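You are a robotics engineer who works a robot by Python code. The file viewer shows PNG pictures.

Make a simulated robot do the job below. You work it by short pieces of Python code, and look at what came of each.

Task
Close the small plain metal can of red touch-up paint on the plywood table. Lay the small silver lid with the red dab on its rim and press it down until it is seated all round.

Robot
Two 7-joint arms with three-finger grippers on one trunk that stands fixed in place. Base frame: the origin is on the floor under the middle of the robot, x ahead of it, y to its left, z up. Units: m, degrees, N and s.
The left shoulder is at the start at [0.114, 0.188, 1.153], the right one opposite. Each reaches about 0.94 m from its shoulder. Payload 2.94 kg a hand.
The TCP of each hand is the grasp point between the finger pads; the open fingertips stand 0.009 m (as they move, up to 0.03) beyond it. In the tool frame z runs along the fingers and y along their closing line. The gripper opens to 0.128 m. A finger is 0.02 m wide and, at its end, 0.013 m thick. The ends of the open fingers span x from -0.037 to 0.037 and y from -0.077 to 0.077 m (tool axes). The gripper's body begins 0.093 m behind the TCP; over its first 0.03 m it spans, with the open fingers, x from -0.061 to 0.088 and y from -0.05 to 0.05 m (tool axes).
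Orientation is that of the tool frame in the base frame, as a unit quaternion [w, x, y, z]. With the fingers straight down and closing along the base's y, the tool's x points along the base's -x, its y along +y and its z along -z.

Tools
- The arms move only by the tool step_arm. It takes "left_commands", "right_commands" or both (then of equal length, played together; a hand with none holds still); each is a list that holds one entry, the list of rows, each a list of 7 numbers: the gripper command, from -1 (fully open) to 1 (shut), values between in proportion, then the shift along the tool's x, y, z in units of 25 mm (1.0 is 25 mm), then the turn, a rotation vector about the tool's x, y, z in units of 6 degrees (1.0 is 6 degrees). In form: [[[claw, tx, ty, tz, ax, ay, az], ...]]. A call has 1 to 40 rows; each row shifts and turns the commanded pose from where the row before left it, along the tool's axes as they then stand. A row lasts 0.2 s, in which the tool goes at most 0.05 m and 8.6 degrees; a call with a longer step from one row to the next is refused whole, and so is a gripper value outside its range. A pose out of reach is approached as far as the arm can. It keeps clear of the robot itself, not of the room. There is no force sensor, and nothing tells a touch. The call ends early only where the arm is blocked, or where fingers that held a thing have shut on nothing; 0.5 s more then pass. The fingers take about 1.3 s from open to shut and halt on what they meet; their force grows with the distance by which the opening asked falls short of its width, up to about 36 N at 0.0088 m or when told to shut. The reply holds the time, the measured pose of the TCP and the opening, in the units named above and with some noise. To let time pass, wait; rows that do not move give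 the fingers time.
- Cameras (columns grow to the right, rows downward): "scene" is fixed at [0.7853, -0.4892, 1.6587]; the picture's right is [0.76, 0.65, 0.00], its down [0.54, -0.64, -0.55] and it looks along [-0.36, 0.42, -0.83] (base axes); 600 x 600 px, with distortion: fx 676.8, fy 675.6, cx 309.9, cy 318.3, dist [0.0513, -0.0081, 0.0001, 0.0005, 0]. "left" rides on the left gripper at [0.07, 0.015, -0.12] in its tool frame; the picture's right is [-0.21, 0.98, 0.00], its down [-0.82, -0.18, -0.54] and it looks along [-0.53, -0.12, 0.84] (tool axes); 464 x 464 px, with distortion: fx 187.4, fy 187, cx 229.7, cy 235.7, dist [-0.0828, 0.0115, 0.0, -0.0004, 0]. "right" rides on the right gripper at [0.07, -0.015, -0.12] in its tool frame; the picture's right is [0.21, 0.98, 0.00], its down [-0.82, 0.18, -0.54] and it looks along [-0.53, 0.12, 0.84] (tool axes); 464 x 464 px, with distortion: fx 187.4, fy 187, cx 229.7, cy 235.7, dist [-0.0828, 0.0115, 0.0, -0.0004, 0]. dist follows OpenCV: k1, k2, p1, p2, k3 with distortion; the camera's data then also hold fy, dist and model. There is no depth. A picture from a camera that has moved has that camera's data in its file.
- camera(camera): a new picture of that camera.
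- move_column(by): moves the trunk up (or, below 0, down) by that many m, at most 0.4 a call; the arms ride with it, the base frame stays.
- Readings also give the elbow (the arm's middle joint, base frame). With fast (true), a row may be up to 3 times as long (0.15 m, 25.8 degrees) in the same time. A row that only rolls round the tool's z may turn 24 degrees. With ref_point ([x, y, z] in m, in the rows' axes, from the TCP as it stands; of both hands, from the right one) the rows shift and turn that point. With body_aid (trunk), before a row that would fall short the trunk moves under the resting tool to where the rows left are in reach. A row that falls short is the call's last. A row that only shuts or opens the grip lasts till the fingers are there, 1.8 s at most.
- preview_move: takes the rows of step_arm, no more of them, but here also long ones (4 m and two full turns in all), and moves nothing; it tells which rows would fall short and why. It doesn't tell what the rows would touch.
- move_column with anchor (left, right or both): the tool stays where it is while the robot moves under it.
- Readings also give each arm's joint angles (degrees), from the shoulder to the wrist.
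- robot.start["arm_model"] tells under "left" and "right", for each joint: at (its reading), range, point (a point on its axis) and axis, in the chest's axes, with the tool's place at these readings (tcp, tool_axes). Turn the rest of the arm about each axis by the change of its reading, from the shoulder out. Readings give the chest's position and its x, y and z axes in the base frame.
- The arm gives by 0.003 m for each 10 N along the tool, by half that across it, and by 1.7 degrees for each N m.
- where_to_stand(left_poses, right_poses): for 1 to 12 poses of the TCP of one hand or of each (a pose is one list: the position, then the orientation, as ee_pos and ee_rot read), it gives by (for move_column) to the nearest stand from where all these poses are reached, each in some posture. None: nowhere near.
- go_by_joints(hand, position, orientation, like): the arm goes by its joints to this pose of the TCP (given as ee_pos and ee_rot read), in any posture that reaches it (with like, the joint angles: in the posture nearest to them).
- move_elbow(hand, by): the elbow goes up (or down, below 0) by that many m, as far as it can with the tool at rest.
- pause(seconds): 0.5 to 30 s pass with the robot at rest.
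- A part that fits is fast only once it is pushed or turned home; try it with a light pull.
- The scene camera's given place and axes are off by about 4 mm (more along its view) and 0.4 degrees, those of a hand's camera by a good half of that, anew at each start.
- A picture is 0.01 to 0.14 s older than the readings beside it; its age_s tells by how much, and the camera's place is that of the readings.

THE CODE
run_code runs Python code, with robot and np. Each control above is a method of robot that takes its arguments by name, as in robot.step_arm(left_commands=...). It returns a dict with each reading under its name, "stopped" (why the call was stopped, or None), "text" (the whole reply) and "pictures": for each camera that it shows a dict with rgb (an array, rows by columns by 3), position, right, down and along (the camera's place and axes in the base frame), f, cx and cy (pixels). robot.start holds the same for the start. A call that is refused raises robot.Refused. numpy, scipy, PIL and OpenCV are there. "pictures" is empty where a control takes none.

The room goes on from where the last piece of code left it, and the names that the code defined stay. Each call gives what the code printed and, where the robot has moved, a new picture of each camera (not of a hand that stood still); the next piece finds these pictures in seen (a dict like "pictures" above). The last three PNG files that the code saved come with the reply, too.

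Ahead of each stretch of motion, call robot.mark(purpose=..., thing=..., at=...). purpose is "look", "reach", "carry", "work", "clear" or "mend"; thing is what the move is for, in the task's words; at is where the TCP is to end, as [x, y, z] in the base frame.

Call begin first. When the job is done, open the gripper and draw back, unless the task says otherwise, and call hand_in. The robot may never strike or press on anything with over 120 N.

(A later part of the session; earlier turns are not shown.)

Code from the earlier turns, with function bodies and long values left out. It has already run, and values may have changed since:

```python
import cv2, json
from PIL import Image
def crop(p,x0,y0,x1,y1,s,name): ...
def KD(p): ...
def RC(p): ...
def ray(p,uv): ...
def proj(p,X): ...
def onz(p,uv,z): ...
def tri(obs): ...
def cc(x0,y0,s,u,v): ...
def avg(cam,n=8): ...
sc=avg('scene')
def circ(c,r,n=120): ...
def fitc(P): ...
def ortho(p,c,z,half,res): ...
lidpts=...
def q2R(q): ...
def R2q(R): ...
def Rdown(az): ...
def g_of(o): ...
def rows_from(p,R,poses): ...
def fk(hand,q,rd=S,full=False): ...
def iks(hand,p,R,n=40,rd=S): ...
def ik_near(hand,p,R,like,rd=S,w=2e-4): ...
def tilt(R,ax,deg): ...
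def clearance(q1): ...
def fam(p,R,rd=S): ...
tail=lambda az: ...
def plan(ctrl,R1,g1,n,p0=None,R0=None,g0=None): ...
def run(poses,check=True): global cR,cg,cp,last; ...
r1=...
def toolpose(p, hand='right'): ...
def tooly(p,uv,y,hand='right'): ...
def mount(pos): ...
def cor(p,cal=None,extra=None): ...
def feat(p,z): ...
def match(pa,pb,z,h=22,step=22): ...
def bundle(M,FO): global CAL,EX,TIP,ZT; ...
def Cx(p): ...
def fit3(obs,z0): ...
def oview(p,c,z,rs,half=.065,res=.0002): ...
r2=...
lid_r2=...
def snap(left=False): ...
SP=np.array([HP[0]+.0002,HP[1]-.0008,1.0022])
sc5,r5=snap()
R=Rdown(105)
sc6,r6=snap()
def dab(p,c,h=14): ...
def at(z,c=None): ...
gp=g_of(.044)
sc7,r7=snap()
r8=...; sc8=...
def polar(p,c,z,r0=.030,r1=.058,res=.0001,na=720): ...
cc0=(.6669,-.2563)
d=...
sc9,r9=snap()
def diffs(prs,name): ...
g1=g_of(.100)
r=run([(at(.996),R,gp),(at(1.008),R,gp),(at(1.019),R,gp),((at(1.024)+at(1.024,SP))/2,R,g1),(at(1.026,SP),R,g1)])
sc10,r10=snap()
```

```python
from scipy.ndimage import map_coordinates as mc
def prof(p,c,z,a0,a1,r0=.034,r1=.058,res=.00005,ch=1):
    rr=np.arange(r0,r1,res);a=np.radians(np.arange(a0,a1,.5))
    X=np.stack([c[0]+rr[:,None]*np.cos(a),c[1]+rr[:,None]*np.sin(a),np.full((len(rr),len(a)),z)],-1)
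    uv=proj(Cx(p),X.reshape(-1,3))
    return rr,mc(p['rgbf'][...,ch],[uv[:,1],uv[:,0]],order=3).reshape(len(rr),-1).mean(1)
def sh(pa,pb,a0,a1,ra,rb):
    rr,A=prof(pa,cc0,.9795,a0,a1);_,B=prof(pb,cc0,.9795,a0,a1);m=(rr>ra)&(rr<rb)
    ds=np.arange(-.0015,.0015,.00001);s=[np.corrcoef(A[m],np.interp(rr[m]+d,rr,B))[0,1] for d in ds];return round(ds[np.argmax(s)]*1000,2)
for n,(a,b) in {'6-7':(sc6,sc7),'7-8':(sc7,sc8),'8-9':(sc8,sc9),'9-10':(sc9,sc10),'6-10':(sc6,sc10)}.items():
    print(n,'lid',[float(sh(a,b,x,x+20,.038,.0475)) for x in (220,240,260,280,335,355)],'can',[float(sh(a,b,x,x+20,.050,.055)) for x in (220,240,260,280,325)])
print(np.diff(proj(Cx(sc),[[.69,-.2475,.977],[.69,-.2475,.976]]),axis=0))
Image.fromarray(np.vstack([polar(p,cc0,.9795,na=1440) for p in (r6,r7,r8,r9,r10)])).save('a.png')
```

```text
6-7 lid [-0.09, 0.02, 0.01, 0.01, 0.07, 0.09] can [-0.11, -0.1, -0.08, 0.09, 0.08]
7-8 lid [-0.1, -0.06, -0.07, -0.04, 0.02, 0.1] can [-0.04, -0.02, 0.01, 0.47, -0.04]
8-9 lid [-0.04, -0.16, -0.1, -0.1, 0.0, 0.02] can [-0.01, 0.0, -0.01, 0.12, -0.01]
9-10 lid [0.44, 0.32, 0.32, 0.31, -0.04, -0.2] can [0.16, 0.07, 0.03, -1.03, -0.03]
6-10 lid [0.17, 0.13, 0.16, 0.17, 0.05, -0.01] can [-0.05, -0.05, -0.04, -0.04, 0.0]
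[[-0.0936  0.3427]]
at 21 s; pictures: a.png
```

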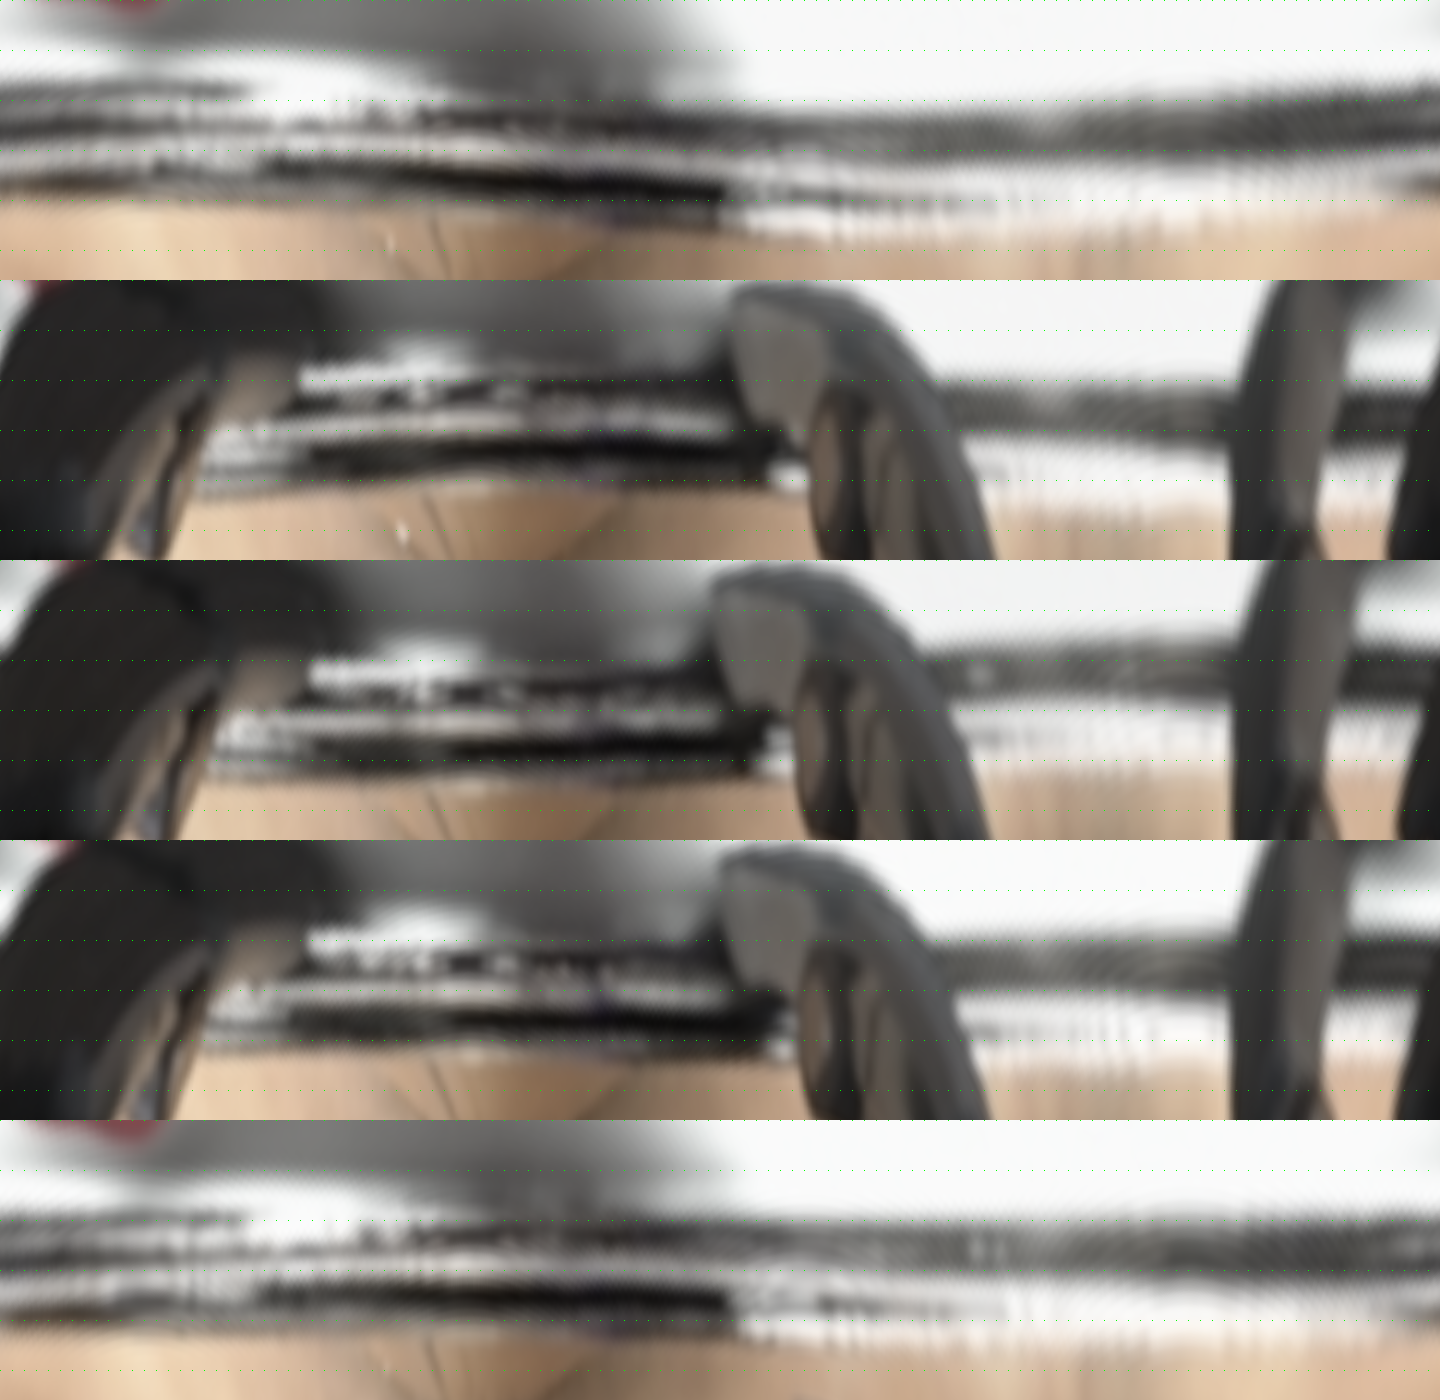

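```python
robot.mark(purpose="reach",thing="small silver lid with the red dab",at=[float(SP[0]),float(SP[1]),1.004])
g2=g_of(.0865)
r=run([(at(1.020,SP),R,g1),(at(1.011,SP),R,g1),(at(1.006,SP),R,g1),(at(1.004,SP),R,g1),(at(1.004,SP),R,g1),(at(1.004,SP),R,g2),(at(1.004,SP),R,g2)])
sc11,r11=snap();print(toolpose(r11))
print(dab(sc11,(393,478),12),dab(r11,(260,216),13),dab(r5,(260,216),13))
crop(r11,130,130,330,300,7,'a.png');crop(sc11,290,380,470,560,6,'b.png')
diffs([(sc10,sc11),(sc5,sc11)],'c.png')
def shifts(a,b): print('lid',[float(sh(a,b,x,x+20,.038,.0475)) for x in (220,240,260,280,300,320)],'can',[float(sh(a,b,x,x+20,.050,.055)) for x in (220,240,260,280,325)])
shifts(sc10,sc11)
```

```text
stopped None t 22.7 cmd [ 0.666 -0.257  1.004] meas [0.6672, -0.2583, 1.004] d(mm) [ 1.2 -1.3  0. ] rot err [-0.07 -0.09 -0.05] open 0.0893 [87.5, 62.1, -48.3, 79.3, 80.3, -98.8, 109.2] [0.0444, 0.0003, 1.239]
(array([ 0.6653, -0.2583,  1.0039]), array([[-0.2594,  0.9658,  0.0019],
       [ 0.9658,  0.2594, -0.0013],
       [-0.0017,  0.0015, -1.    ]]))
(array([391.2738, 479.8454]), np.float64(134.0)) (array([260.4861, 217.7133]), np.float64(197.3)) (array([261.0905, 219.2715]), np.float64(207.3))
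lid [-0.42, -0.25, -0.13, -0.1, 0.0, 0.12] can [-0.03, -0.01, -0.01, -0.01, 0.39]
at 23 s; pictures: scene, right, a.png, b.png, c.png
```

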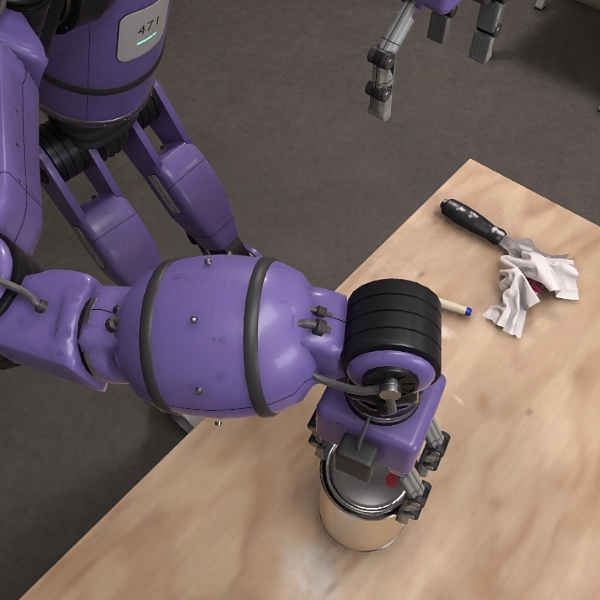

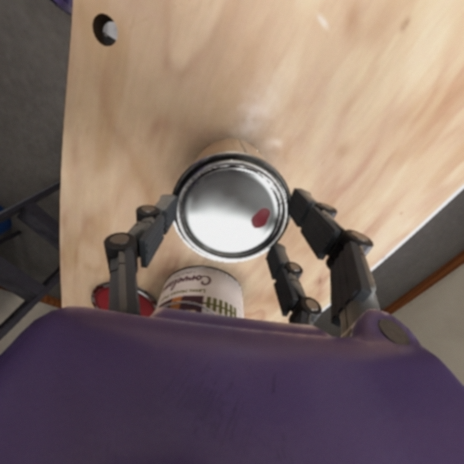

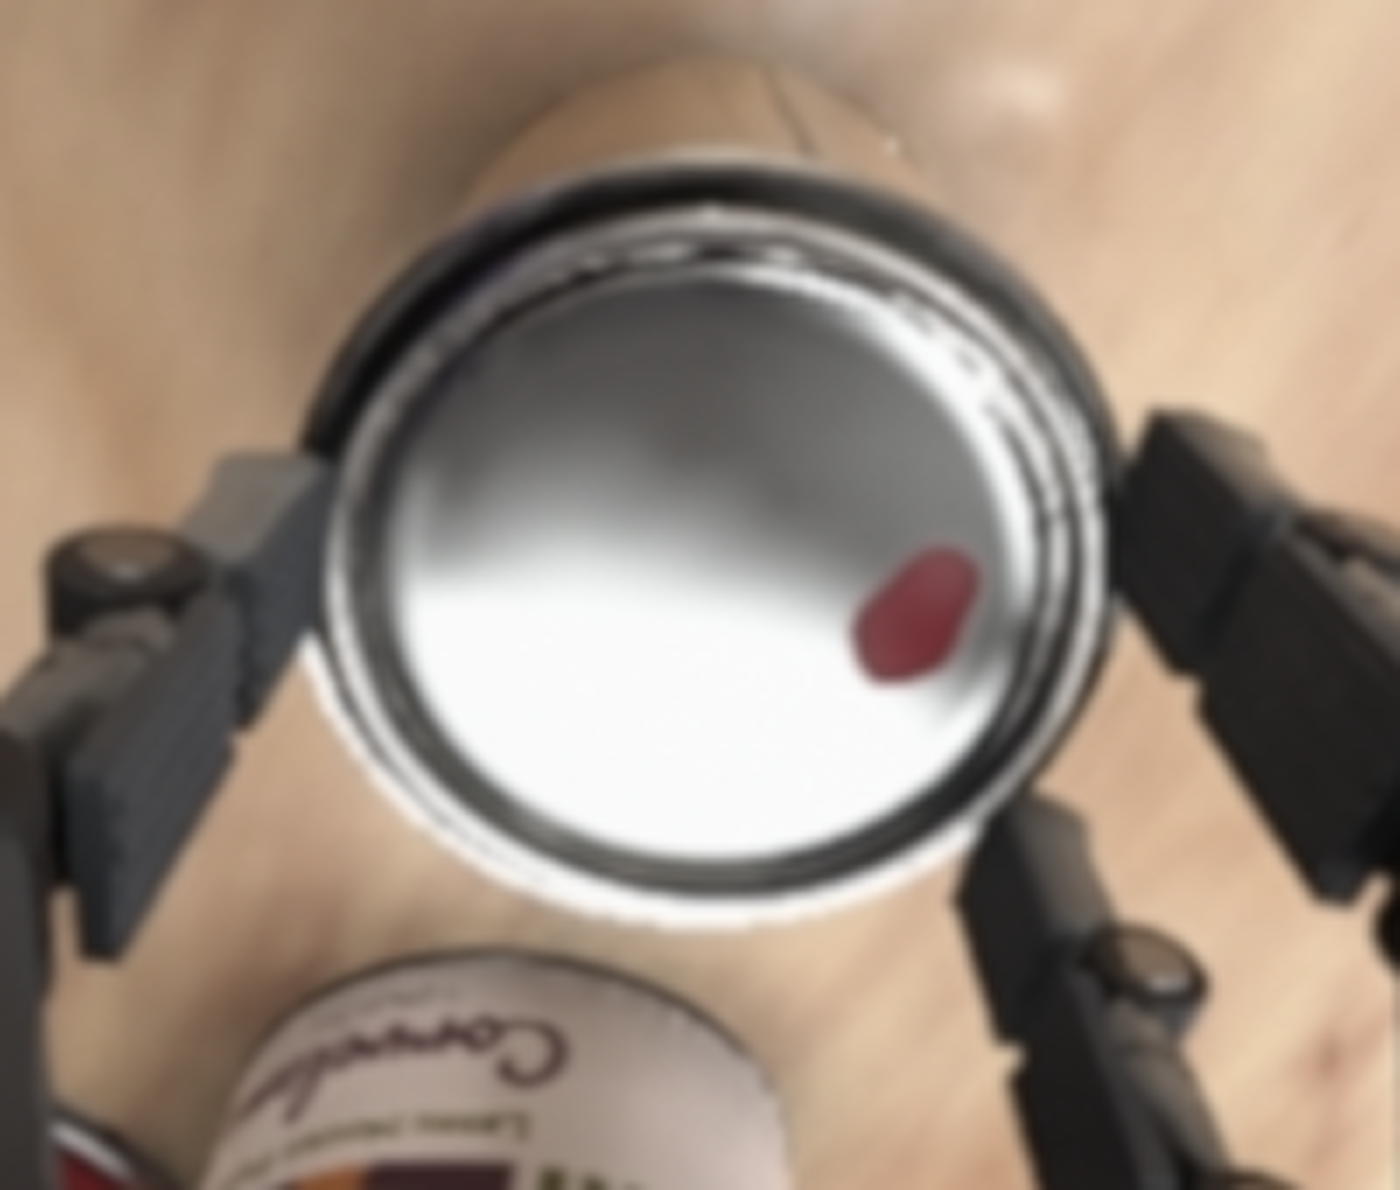

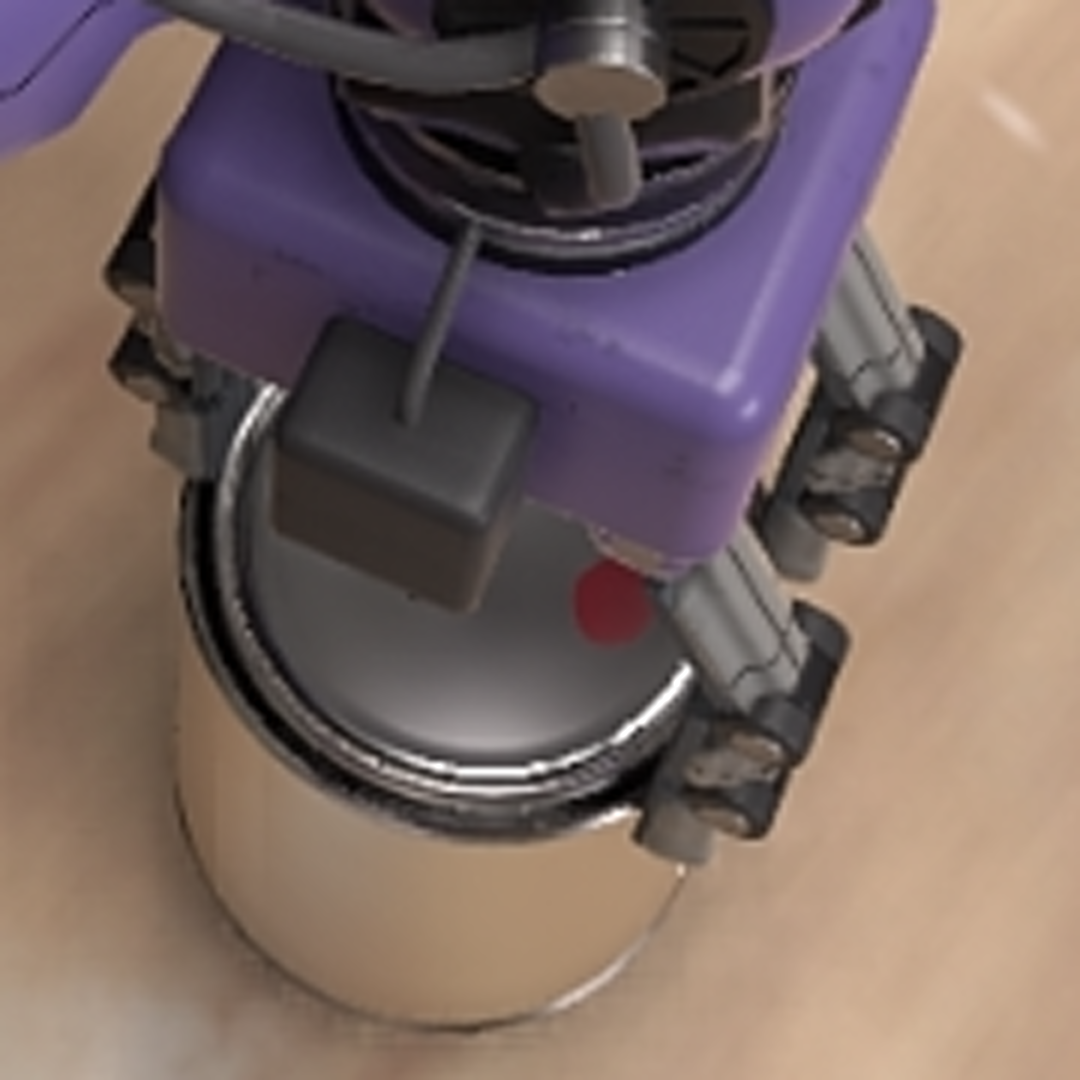

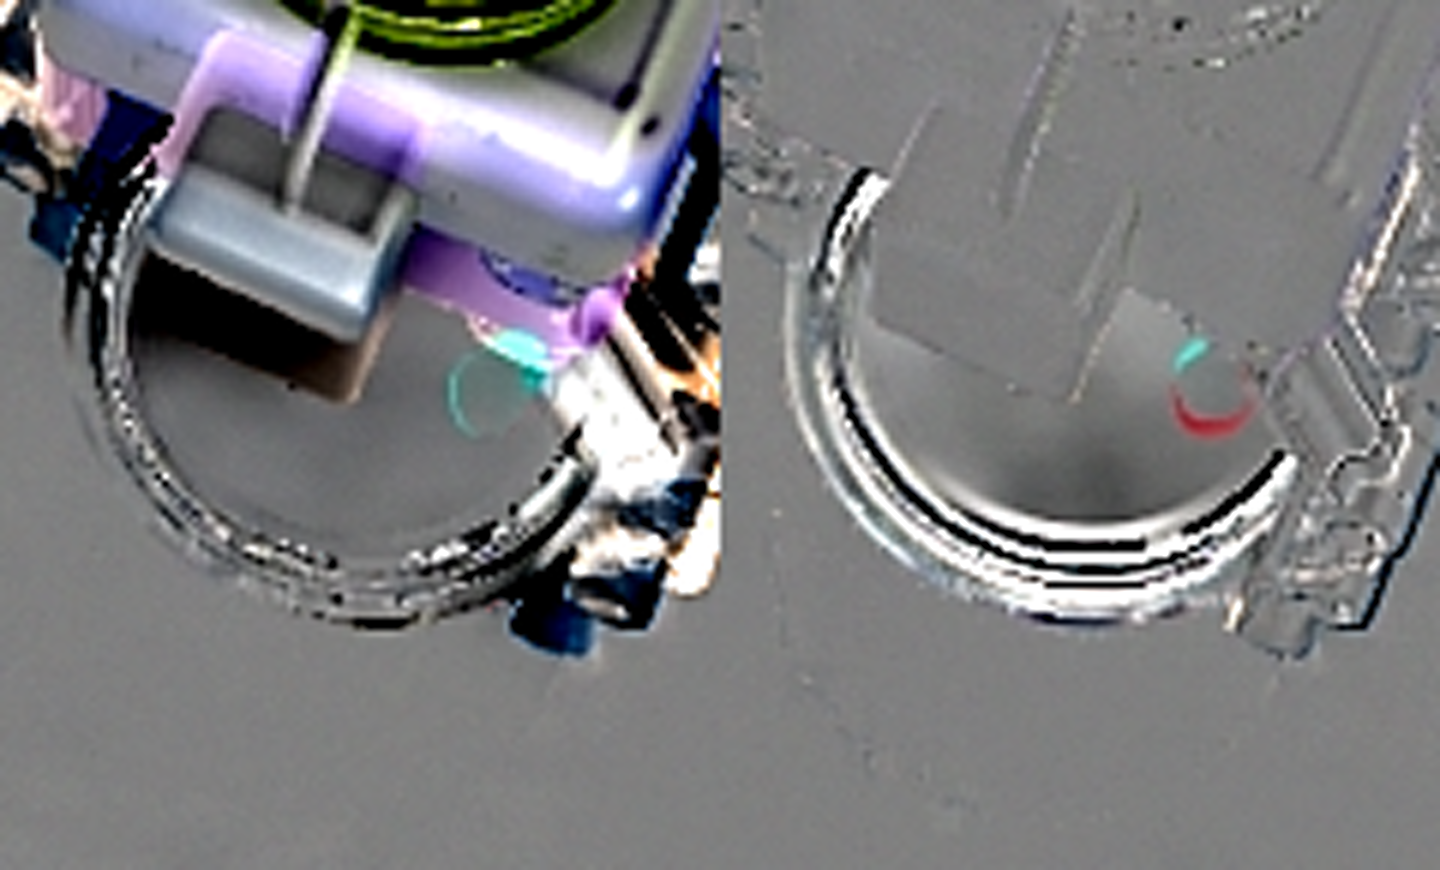

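```python
robot.mark(purpose="work",thing="small silver lid with the red dab",at=[float(SP[0]),float(SP[1]),1.0068])
r=run([(at(1.0054,SP),R,g2),(at(1.0068,SP),R,g2)])
sc12,r12=snap();print(toolpose(r12))
print(dab(sc12,(393,478),12),dab(r12,(260,216),13))
crop(r12,130,130,330,300,7,'a.png');crop(sc12,290,380,470,560,6,'b.png')
diffs([(sc11,sc12),(sc10,sc12)],'c.png');shifts(sc11,sc12)
```

```text
stopped None t 23.3 cmd [ 0.666  -0.257   1.0068] meas [0.6686, -0.2578, 1.008] d(mm) [ 2.6 -0.8  1.2] rot err [-0.07 -0.09 -0.05] open 0.0893 [87.7, 62.1, -48.2, 79.3, 80.3, -99.1, 109.2] [0.0444, 0.0003, 1.239]
(array([ 0.6665, -0.258 ,  1.0077]), array([[-0.2605,  0.9655,  0.0033],
       [ 0.9655,  0.2605, -0.0038],
       [-0.0046,  0.0022, -1.    ]]))
(array([391.4888, 478.9603]), np.float64(135.7)) (array([260.4891, 217.7036]), np.float64(197.9))
lid [-0.03, -0.34, -0.65, -0.71, -0.81, -0.86] can [-0.13, -0.3, -0.3, -0.02, -0.39]
at 23 s; pictures: scene, a.png, b.png, c.png
```

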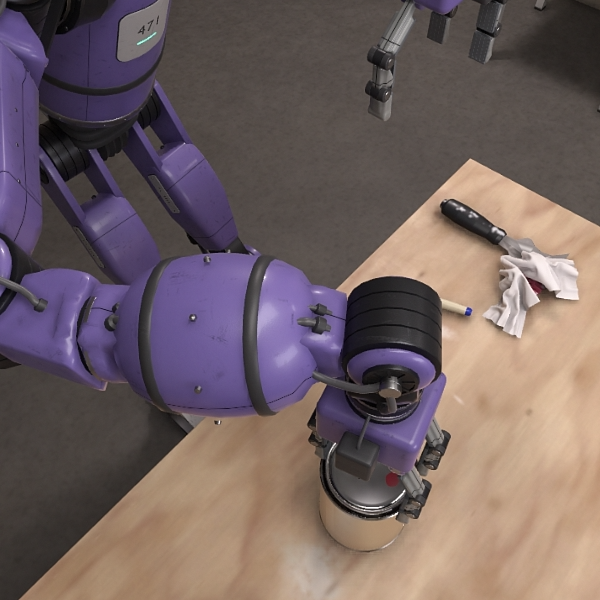

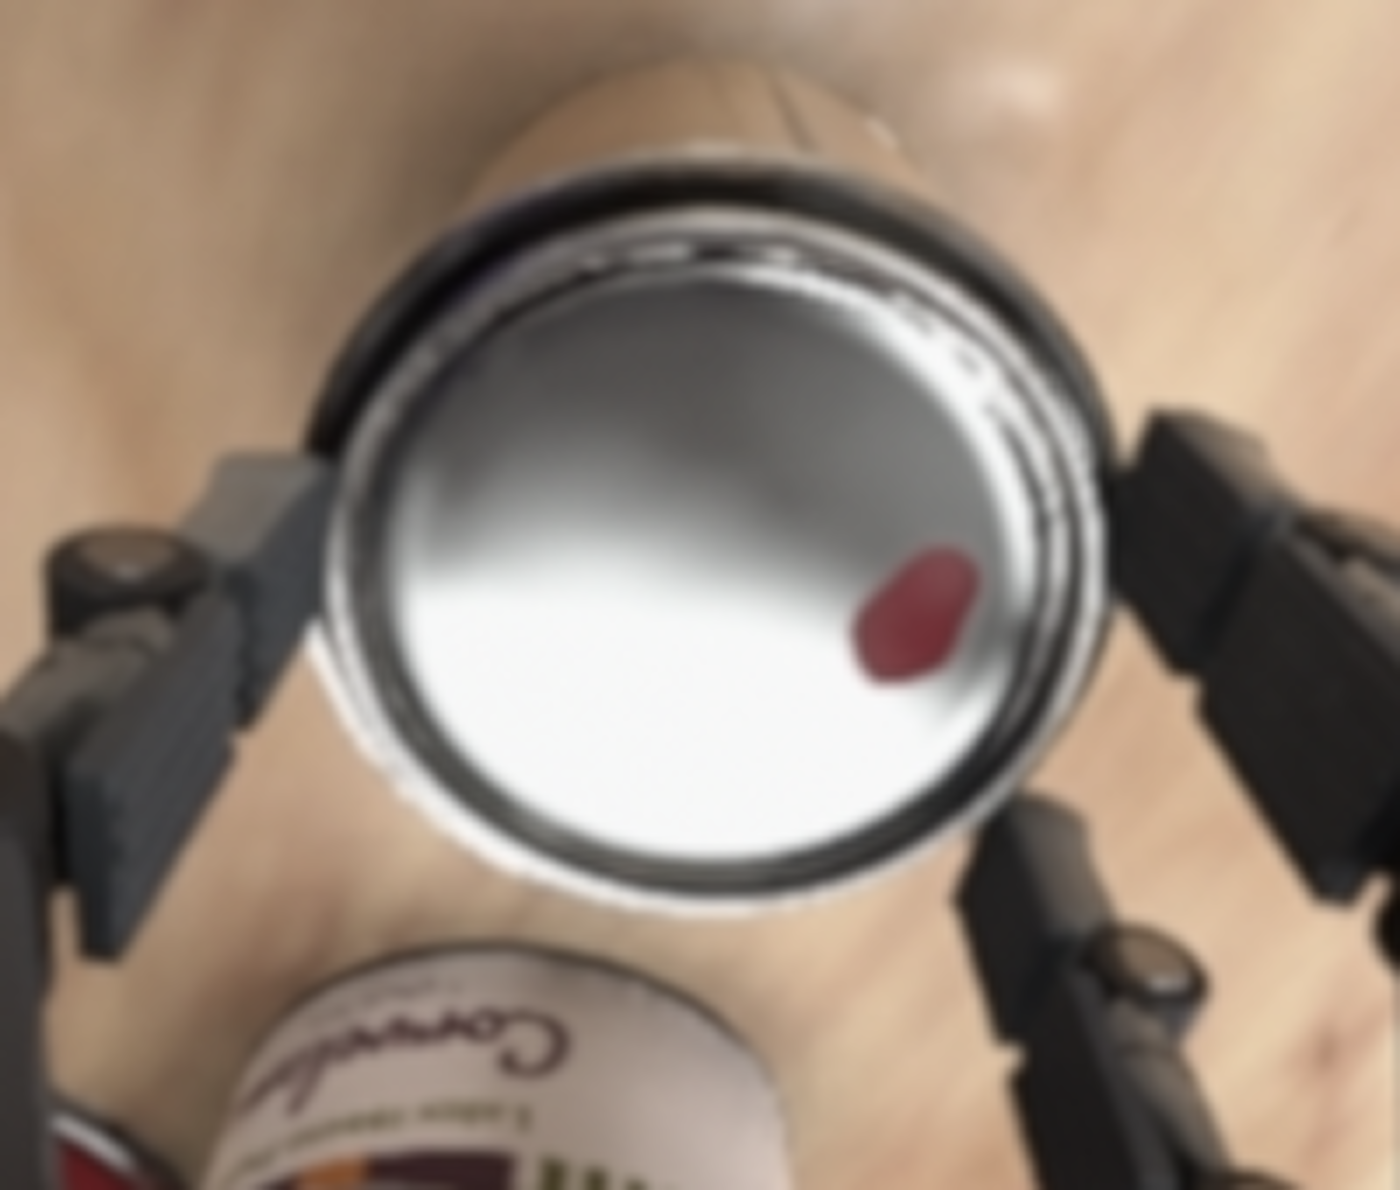

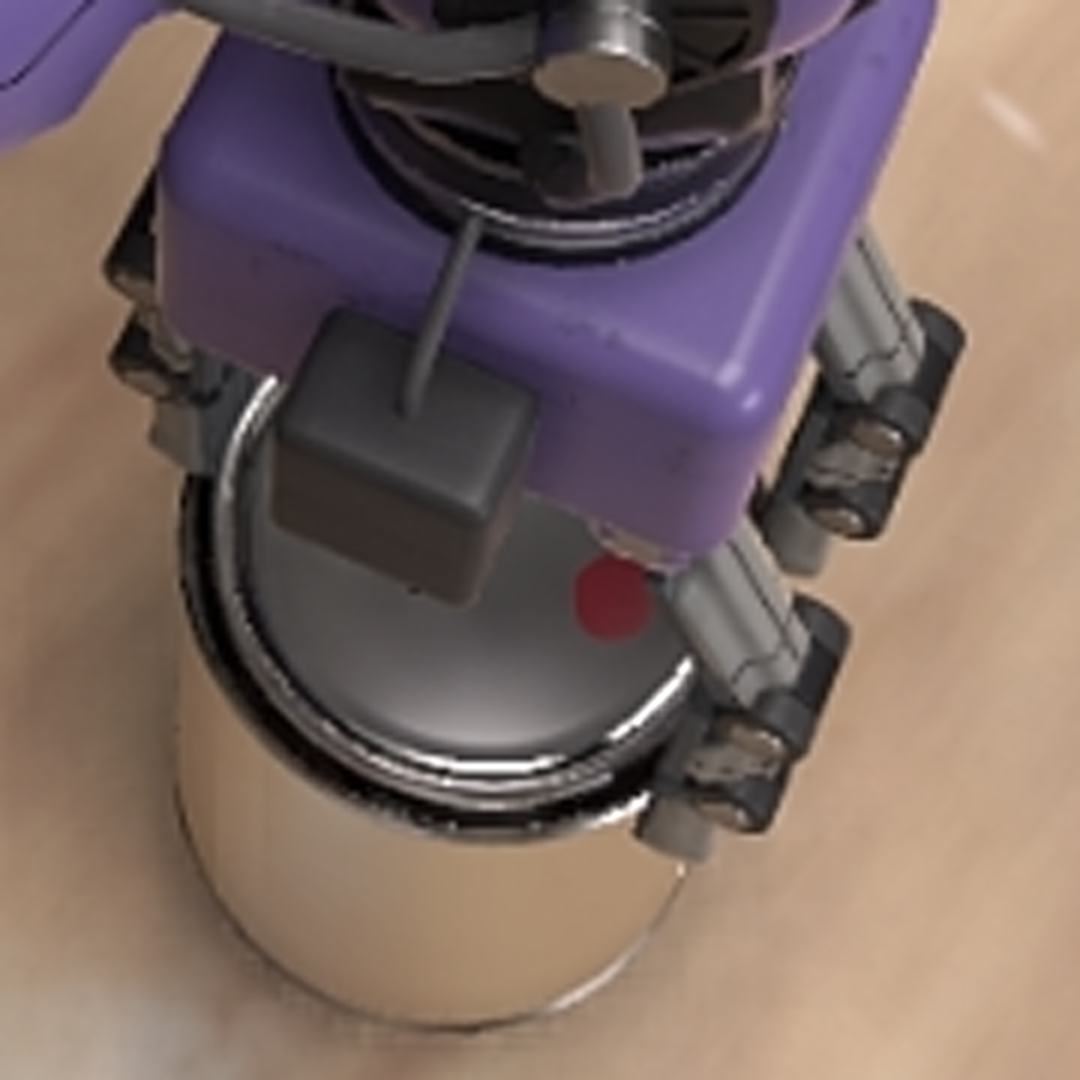

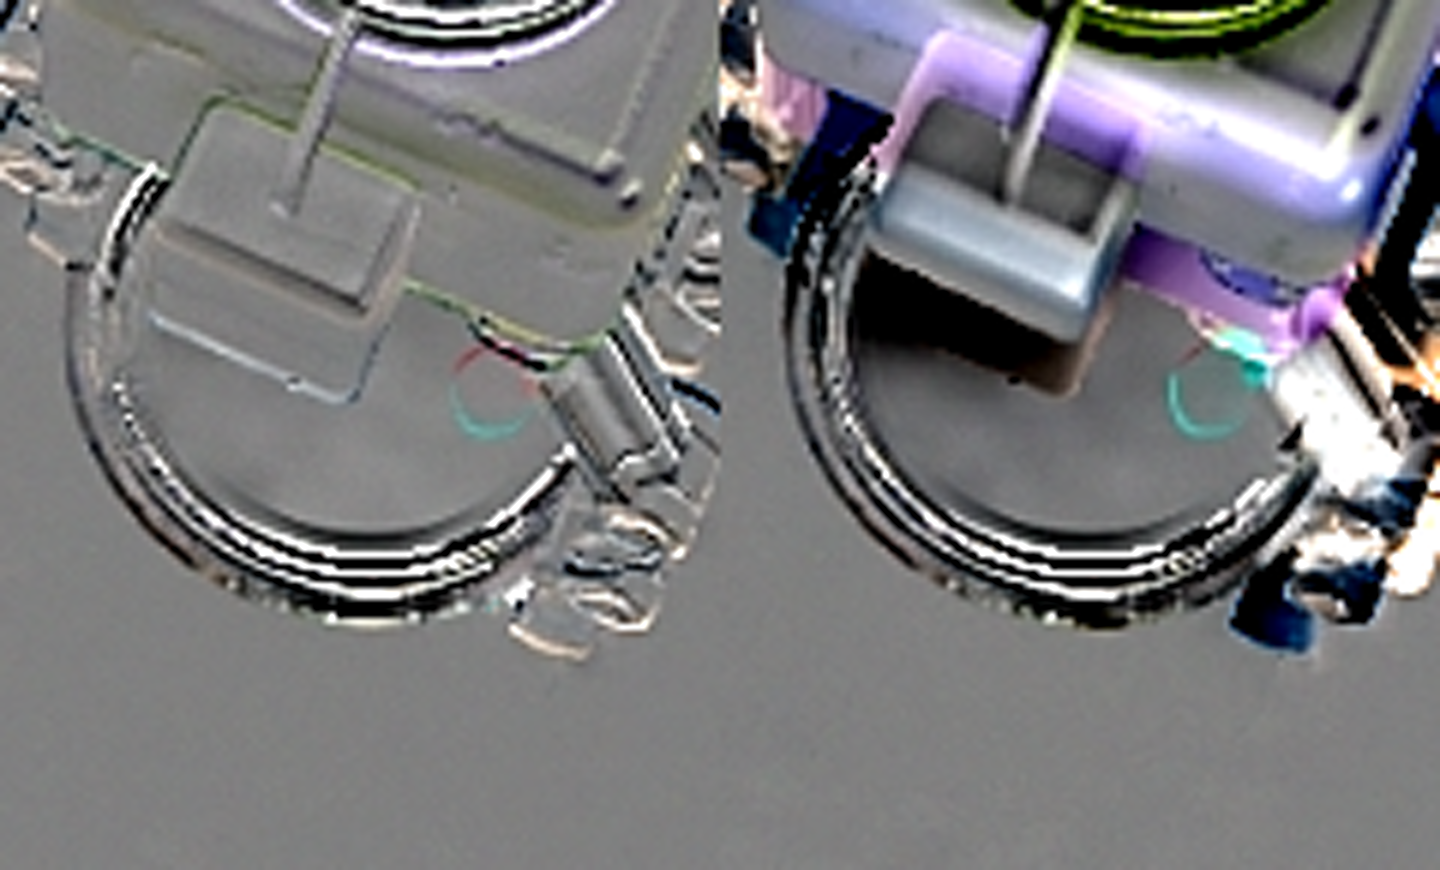

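```python
robot.mark(purpose="mend",thing="small silver lid with the red dab",at=[float(SP[0]),float(SP[1]),1.004])
SP2=SP+np.array([-.0003,0,0])
r=run([(at(z,SP2),R,g2) for z in [1.012,1.021,1.028]])
sc13,r13=snap();print(dab(r13,(260,216),13))
if r['stopped'] is None and abs(r['right_opening']-.0893)<.001 and np.linalg.norm(dab(r13,(260,216),13)[0]-dab(r12,(260,216),13)[0])<.7:
    r=run([(at(z,SP2),R,g2) for z in [1.022,1.014,1.008,1.005,1.004,1.004]]+[(at(1.004,SP2),R,g1),(at(1.004,SP2),R,g1),(at(1.012,SP2),R,g1),(at(1.021,SP2),R,g1)])
sc14,r14=snap();print(toolpose(r14)[0],dab(sc14,(393,478),12));shifts(sc6,sc14);shifts(sc10,sc14)
crop(r14,130,120,330,290,7,'a.png');crop(sc13,290,380,470,560,6,'b.png');crop(sc14,290,380,470,560,6,'c.png')
```

```text
stopped None t 24.3 cmd [ 0.6657 -0.257   1.028 ] meas [0.6662, -0.2589, 1.029] d(mm) [ 0.5 -1.9  1. ] rot err [-0.07 -0.09 -0.05] open 0.0893 [89.2, 62.6, -47.4, 79.4, 81.1, -101.2, 109.4] [0.0444, 0.0003, 1.239]
(array([260.4831, 217.7167]), np.float64(194.4))
stopped None t 27.2 cmd [ 0.6657 -0.257   1.021 ] meas [0.6655, -0.258, 1.0229] d(mm) [-0.2 -1.   1.9] rot err [-0.07 -0.09 -0.05] open 0.0996 [88.5, 62.2, -47.2, 79.4, 80.5, -100.7, 109.3] [0.0444, 0.0003, 1.239]
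[ 0.6665 -0.2571  1.0211] (array([392.2045, 477.9902]), np.float64(182.9))
lid [0.15, 0.03, -0.08, -0.18, -0.3, -0.28] can [-0.07, -0.04, -0.04, 0.36, 0.0]
lid [-0.02, -0.1, -0.24, -0.35, -0.38, -0.37] can [-0.02, 0.01, 0.0, 0.41, 0.0]
at 27 s; pictures: scene, right, a.png, b.png, c.png
```

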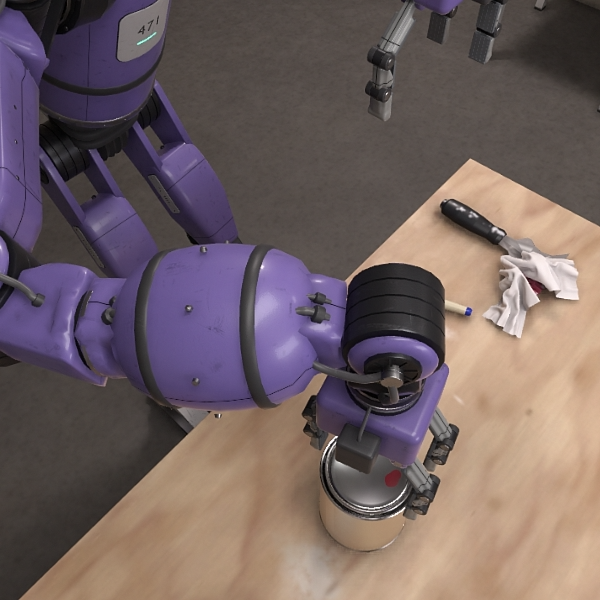

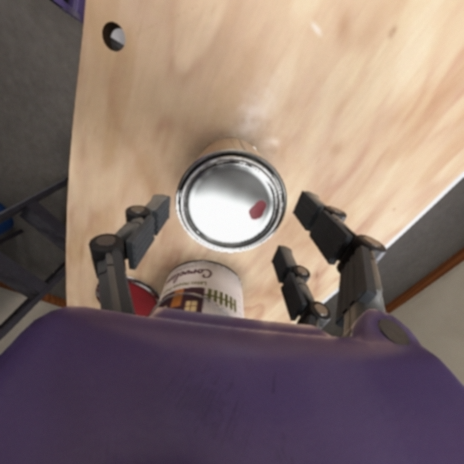

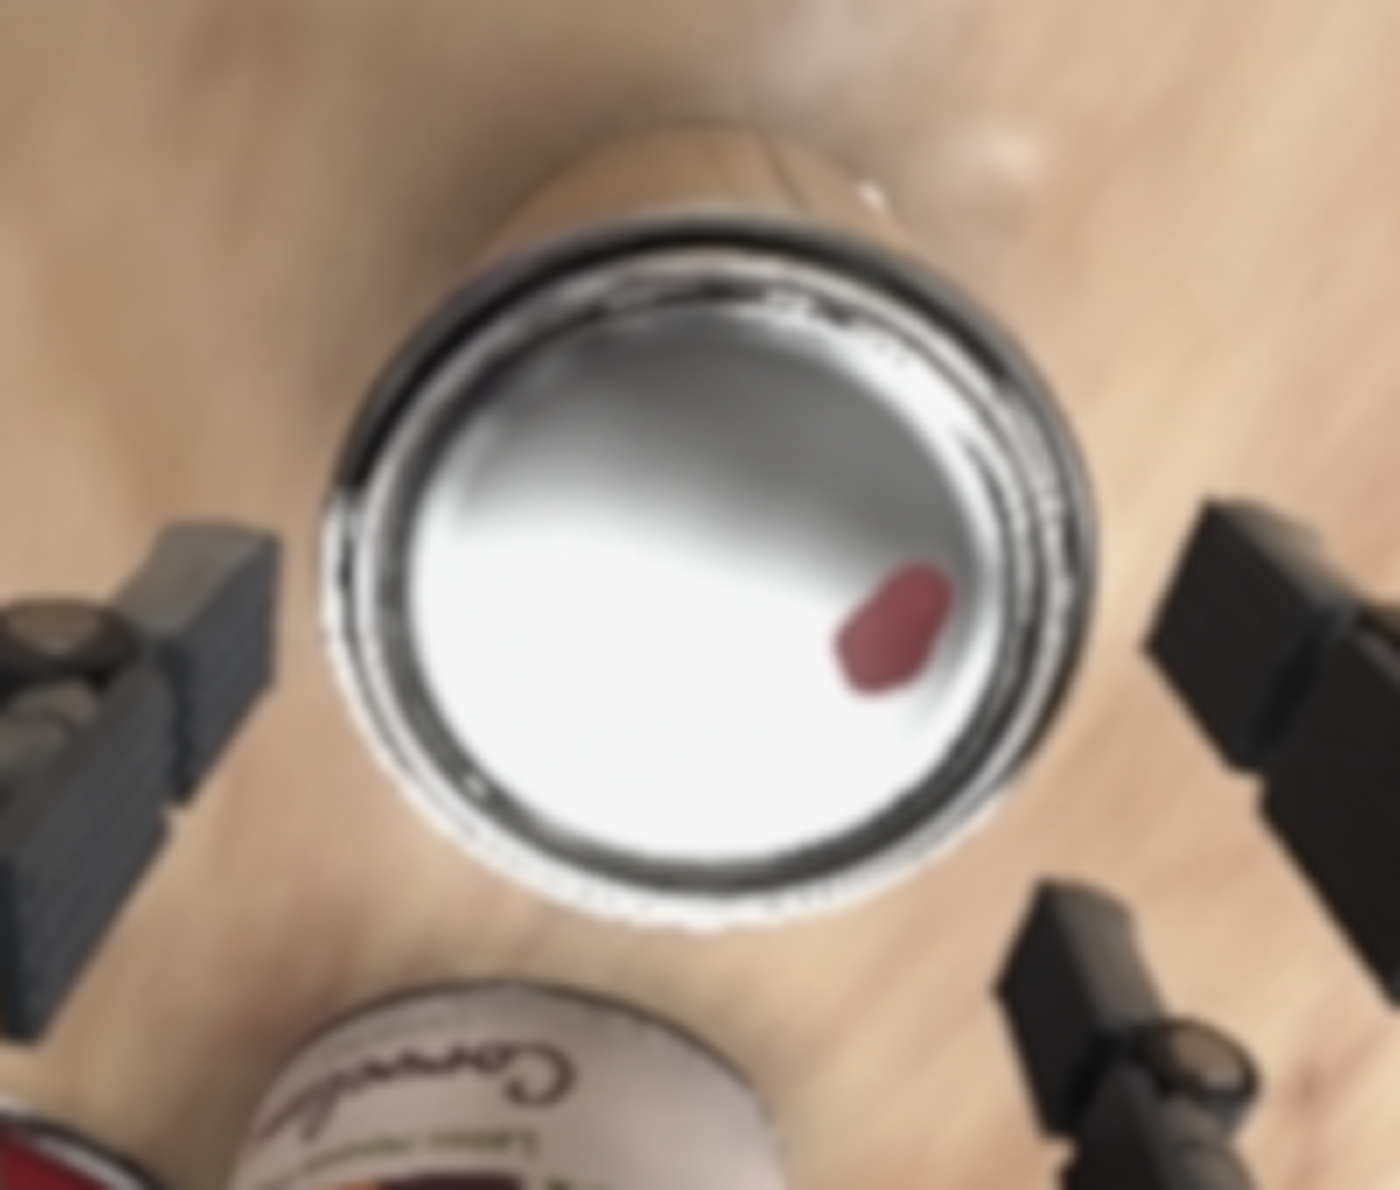

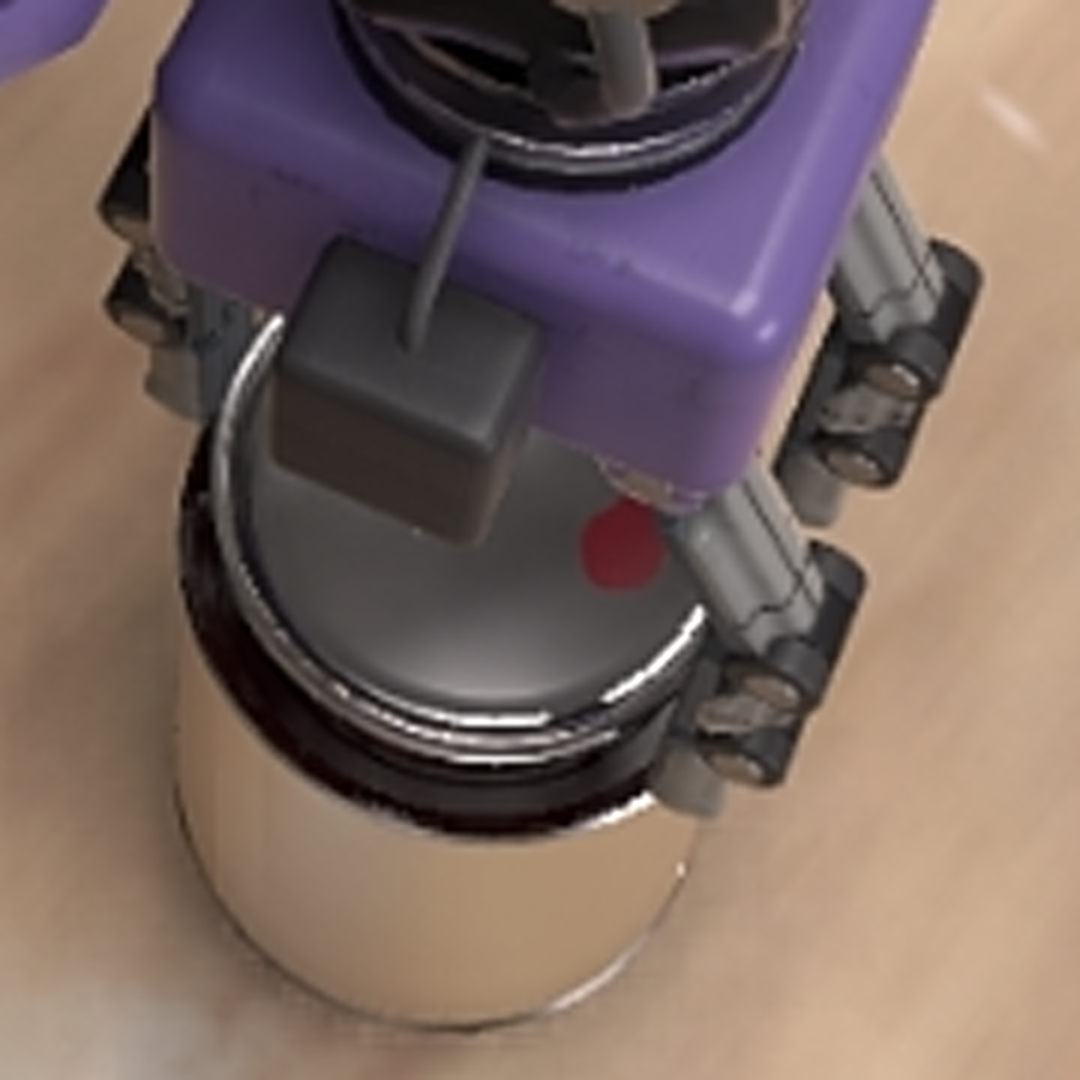

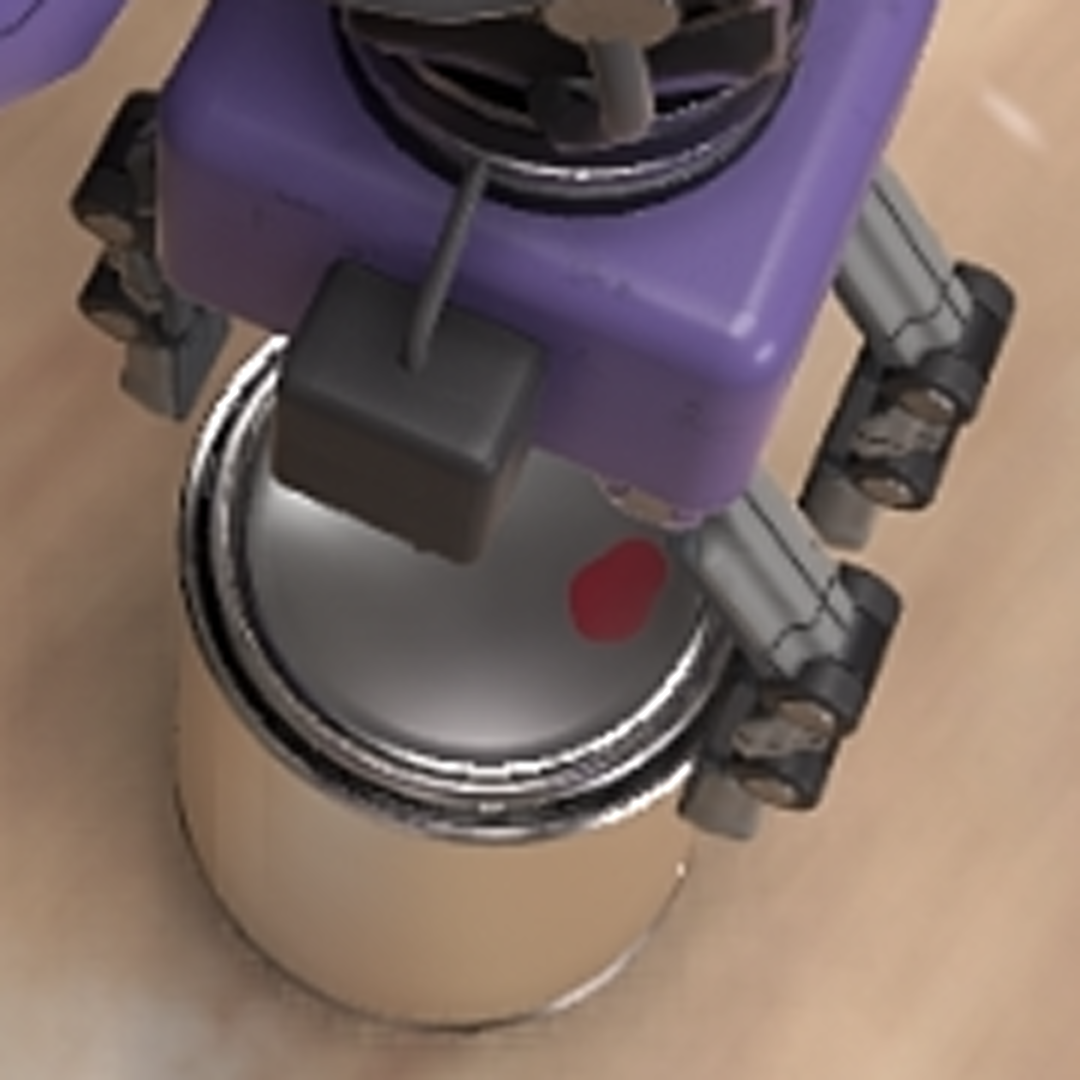

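```python
def canfit(p,z=.980,azs=range(0,360,10)):
    pts=[]
    for a in azs:
        rr,Rr=prof(p,cc0,z,a-4,a+4,.047,.058,ch=0);_,Bb=prof(p,cc0,z,a-4,a+4,.047,.058,ch=2)
        d=Rr-Bb;bg=d[-40:].mean();i=np.where(d<bg/2)[0]
        if len(i): pts.append([cc0[0]+rr[i[-1]]*np.cos(np.radians(a)),cc0[1]+rr[i[-1]]*np.sin(np.radians(a))])
    return fitc(pts)
ims=[]
for p in (r6,r10,r14):
    c,s=canfit(p);print(c,s,'dab rel',[np.round((onz(Cx(p),dab(p,(257,208),12)[0],z)[0,:2]-c[:2])*1000,2) for z in (.977,)])
    ims.append(polar(p,c[:2],.980,na=1440))
cs,s=canfit(sc);print(cs,s)
for p in (sc6,sc10,sc14): print('scene dab rel',np.round((onz(Cx(p),dab(p,(393,478),12)[0],.977)[0,:2]-cs[:2])*1000,2))
ims+= [polar(sc14,cs[:2],.980,na=1440),polar(sc,cs[:2],.980,na=1440)]
Image.fromarray(np.vstack(ims)).save('a.png')
print('table: dab',tri([(Cx(sc),dab(sc,(474,441),12)[0]),(Cx(r2),dab(r2,(261,218),13)[0])]),fit3([(sc,lidpts),(r2,lid_r2)],.868))
```

```text
[ 0.6653 -0.2574  0.0515] 0.0002178624914799702 dab rel [array([24.41,  9.52])]
[ 0.6665 -0.2569  0.0514] 0.00021723716252844148 dab rel [array([24.47,  9.28])]
[ 0.6679 -0.2568  0.0516] 0.0012131690033875494 dab rel [array([23.99,  9.8 ])]
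[ 0.6669 -0.2569  0.0516] 0.00033786931425874964
scene dab rel [23.35  9.73]
scene dab rel [23.4   9.52]
scene dab rel [22.97  9.79]
table: dab (array([ 0.7225, -0.1005,  0.8607]), [array([0.2, 0. ]), array([-0.3, -0. ])]) (array([ 0.6988, -0.1105,  0.8648,  0.0473]), np.float64(0.00048))
at 27 s; pictures: a.png
```

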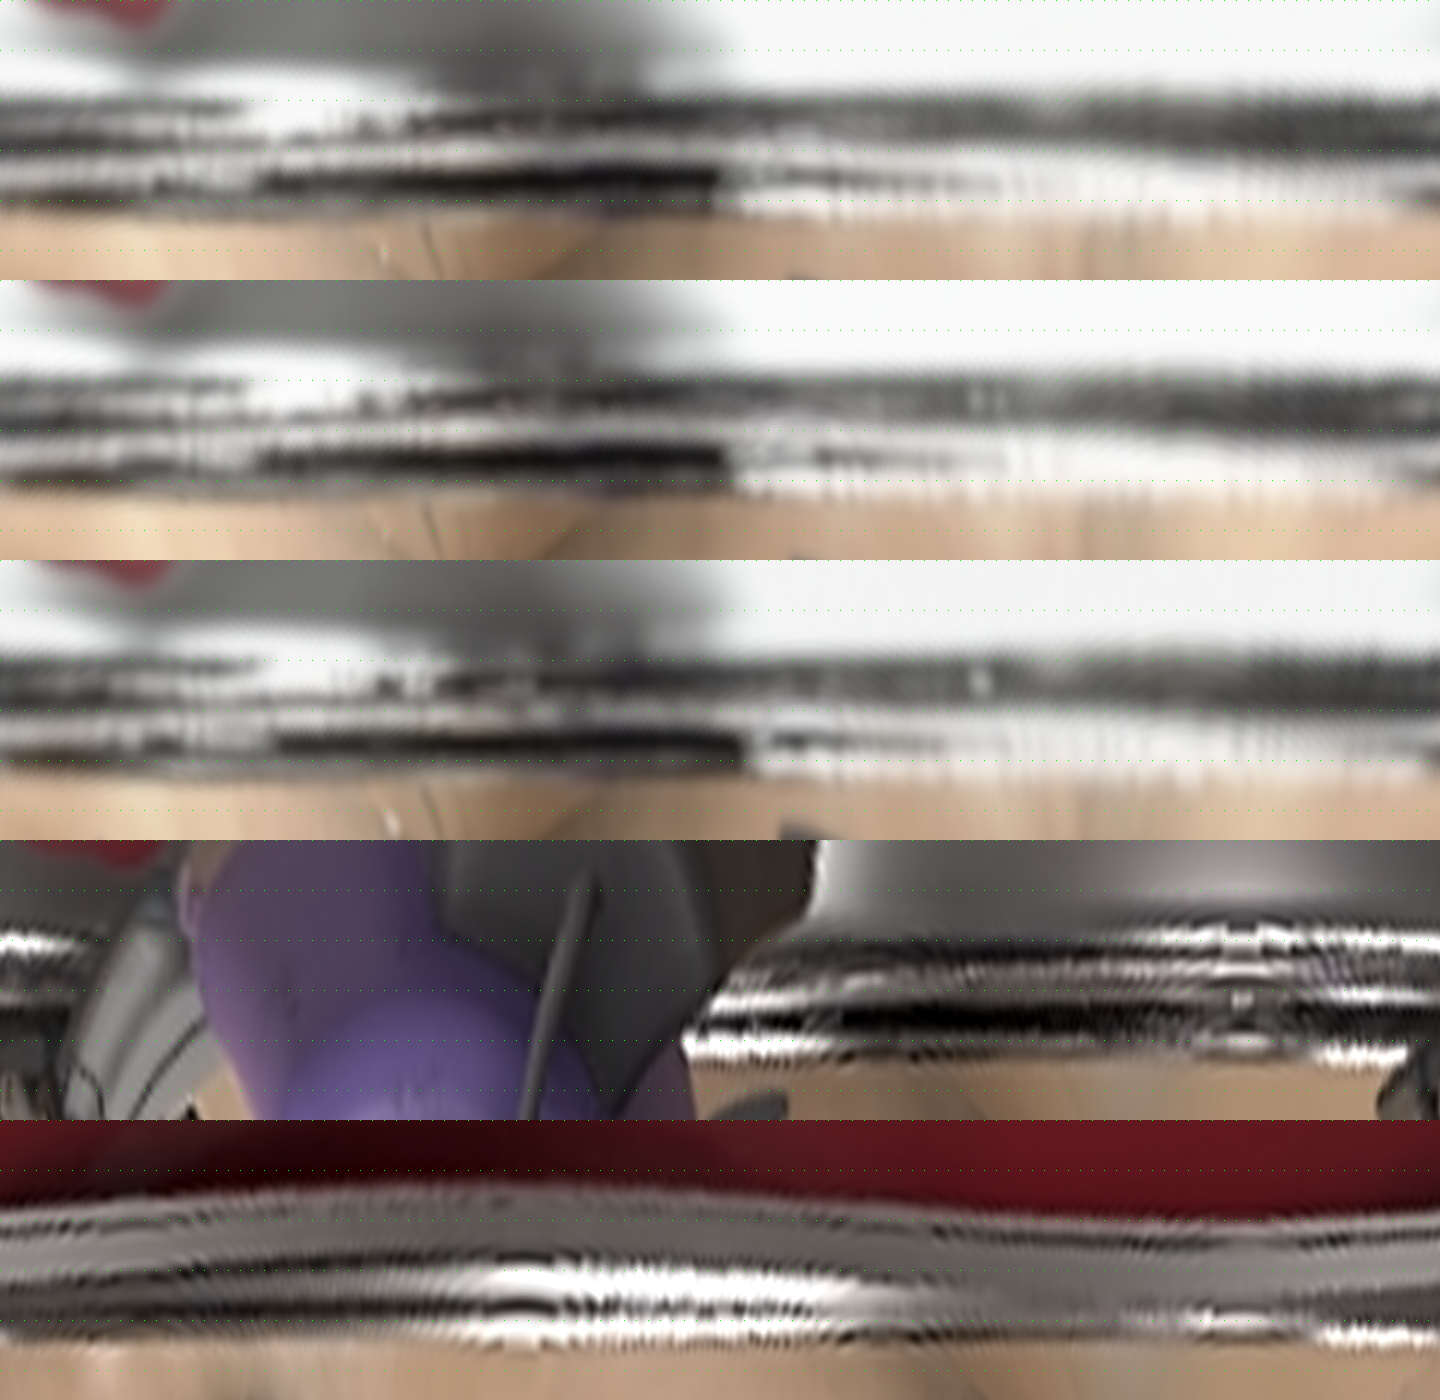

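```python
CC=np.array([.6666,-.2558,0])
robot.mark(purpose="work",thing="small silver lid with the red dab",at=list(map(float,at(1.011,CC))))
r=run([(at(1.023,CC),R,1.0),(at(1.023,CC),R,1.0),(at(1.022,CC),R,1.0),(at(1.021,CC),R,1.0),(at(1.020,CC),R,1.0),(at(1.019,CC),R,1.0),(at(1.018,CC),R,1.0),(at(1.015,CC),R,1.0),(at(1.011,CC),R,1.0),(at(1.007,CC),R,1.0),(at(1.003,CC),R,1.0)])
sc15,r15=snap();print(toolpose(r15)[0]);shifts(sc14,sc15)
zc=(toolpose(r15)[0][2]+r['right_ee_pos'][2])/2;print('contact',zc)
crop(r15,130,120,330,290,7,'a.png');crop(sc15,290,380,470,560,6,'b.png')
```

```text
stopped None t 29.6 cmd [ 0.6666 -0.2558  1.003 ] meas [0.6667, -0.2574, 1.0039] d(mm) [ 0.1 -1.6  0.9] rot err [-0.09  0.07 -0.05] open 0.0 [87.1, 61.5, -47.4, 79.1, 79.6, -99.4, 109.1] [0.0445, 0.0003, 1.239]
[ 0.6663 -0.2557  1.0031]
lid [0.06, 0.17, 0.24, 0.13, 0.03, 0.01] can [-0.01, -0.1, -0.11, -0.23, 0.06]
contact 1.0035247723828287
at 40 s; pictures: scene, right, a.png, b.png
```

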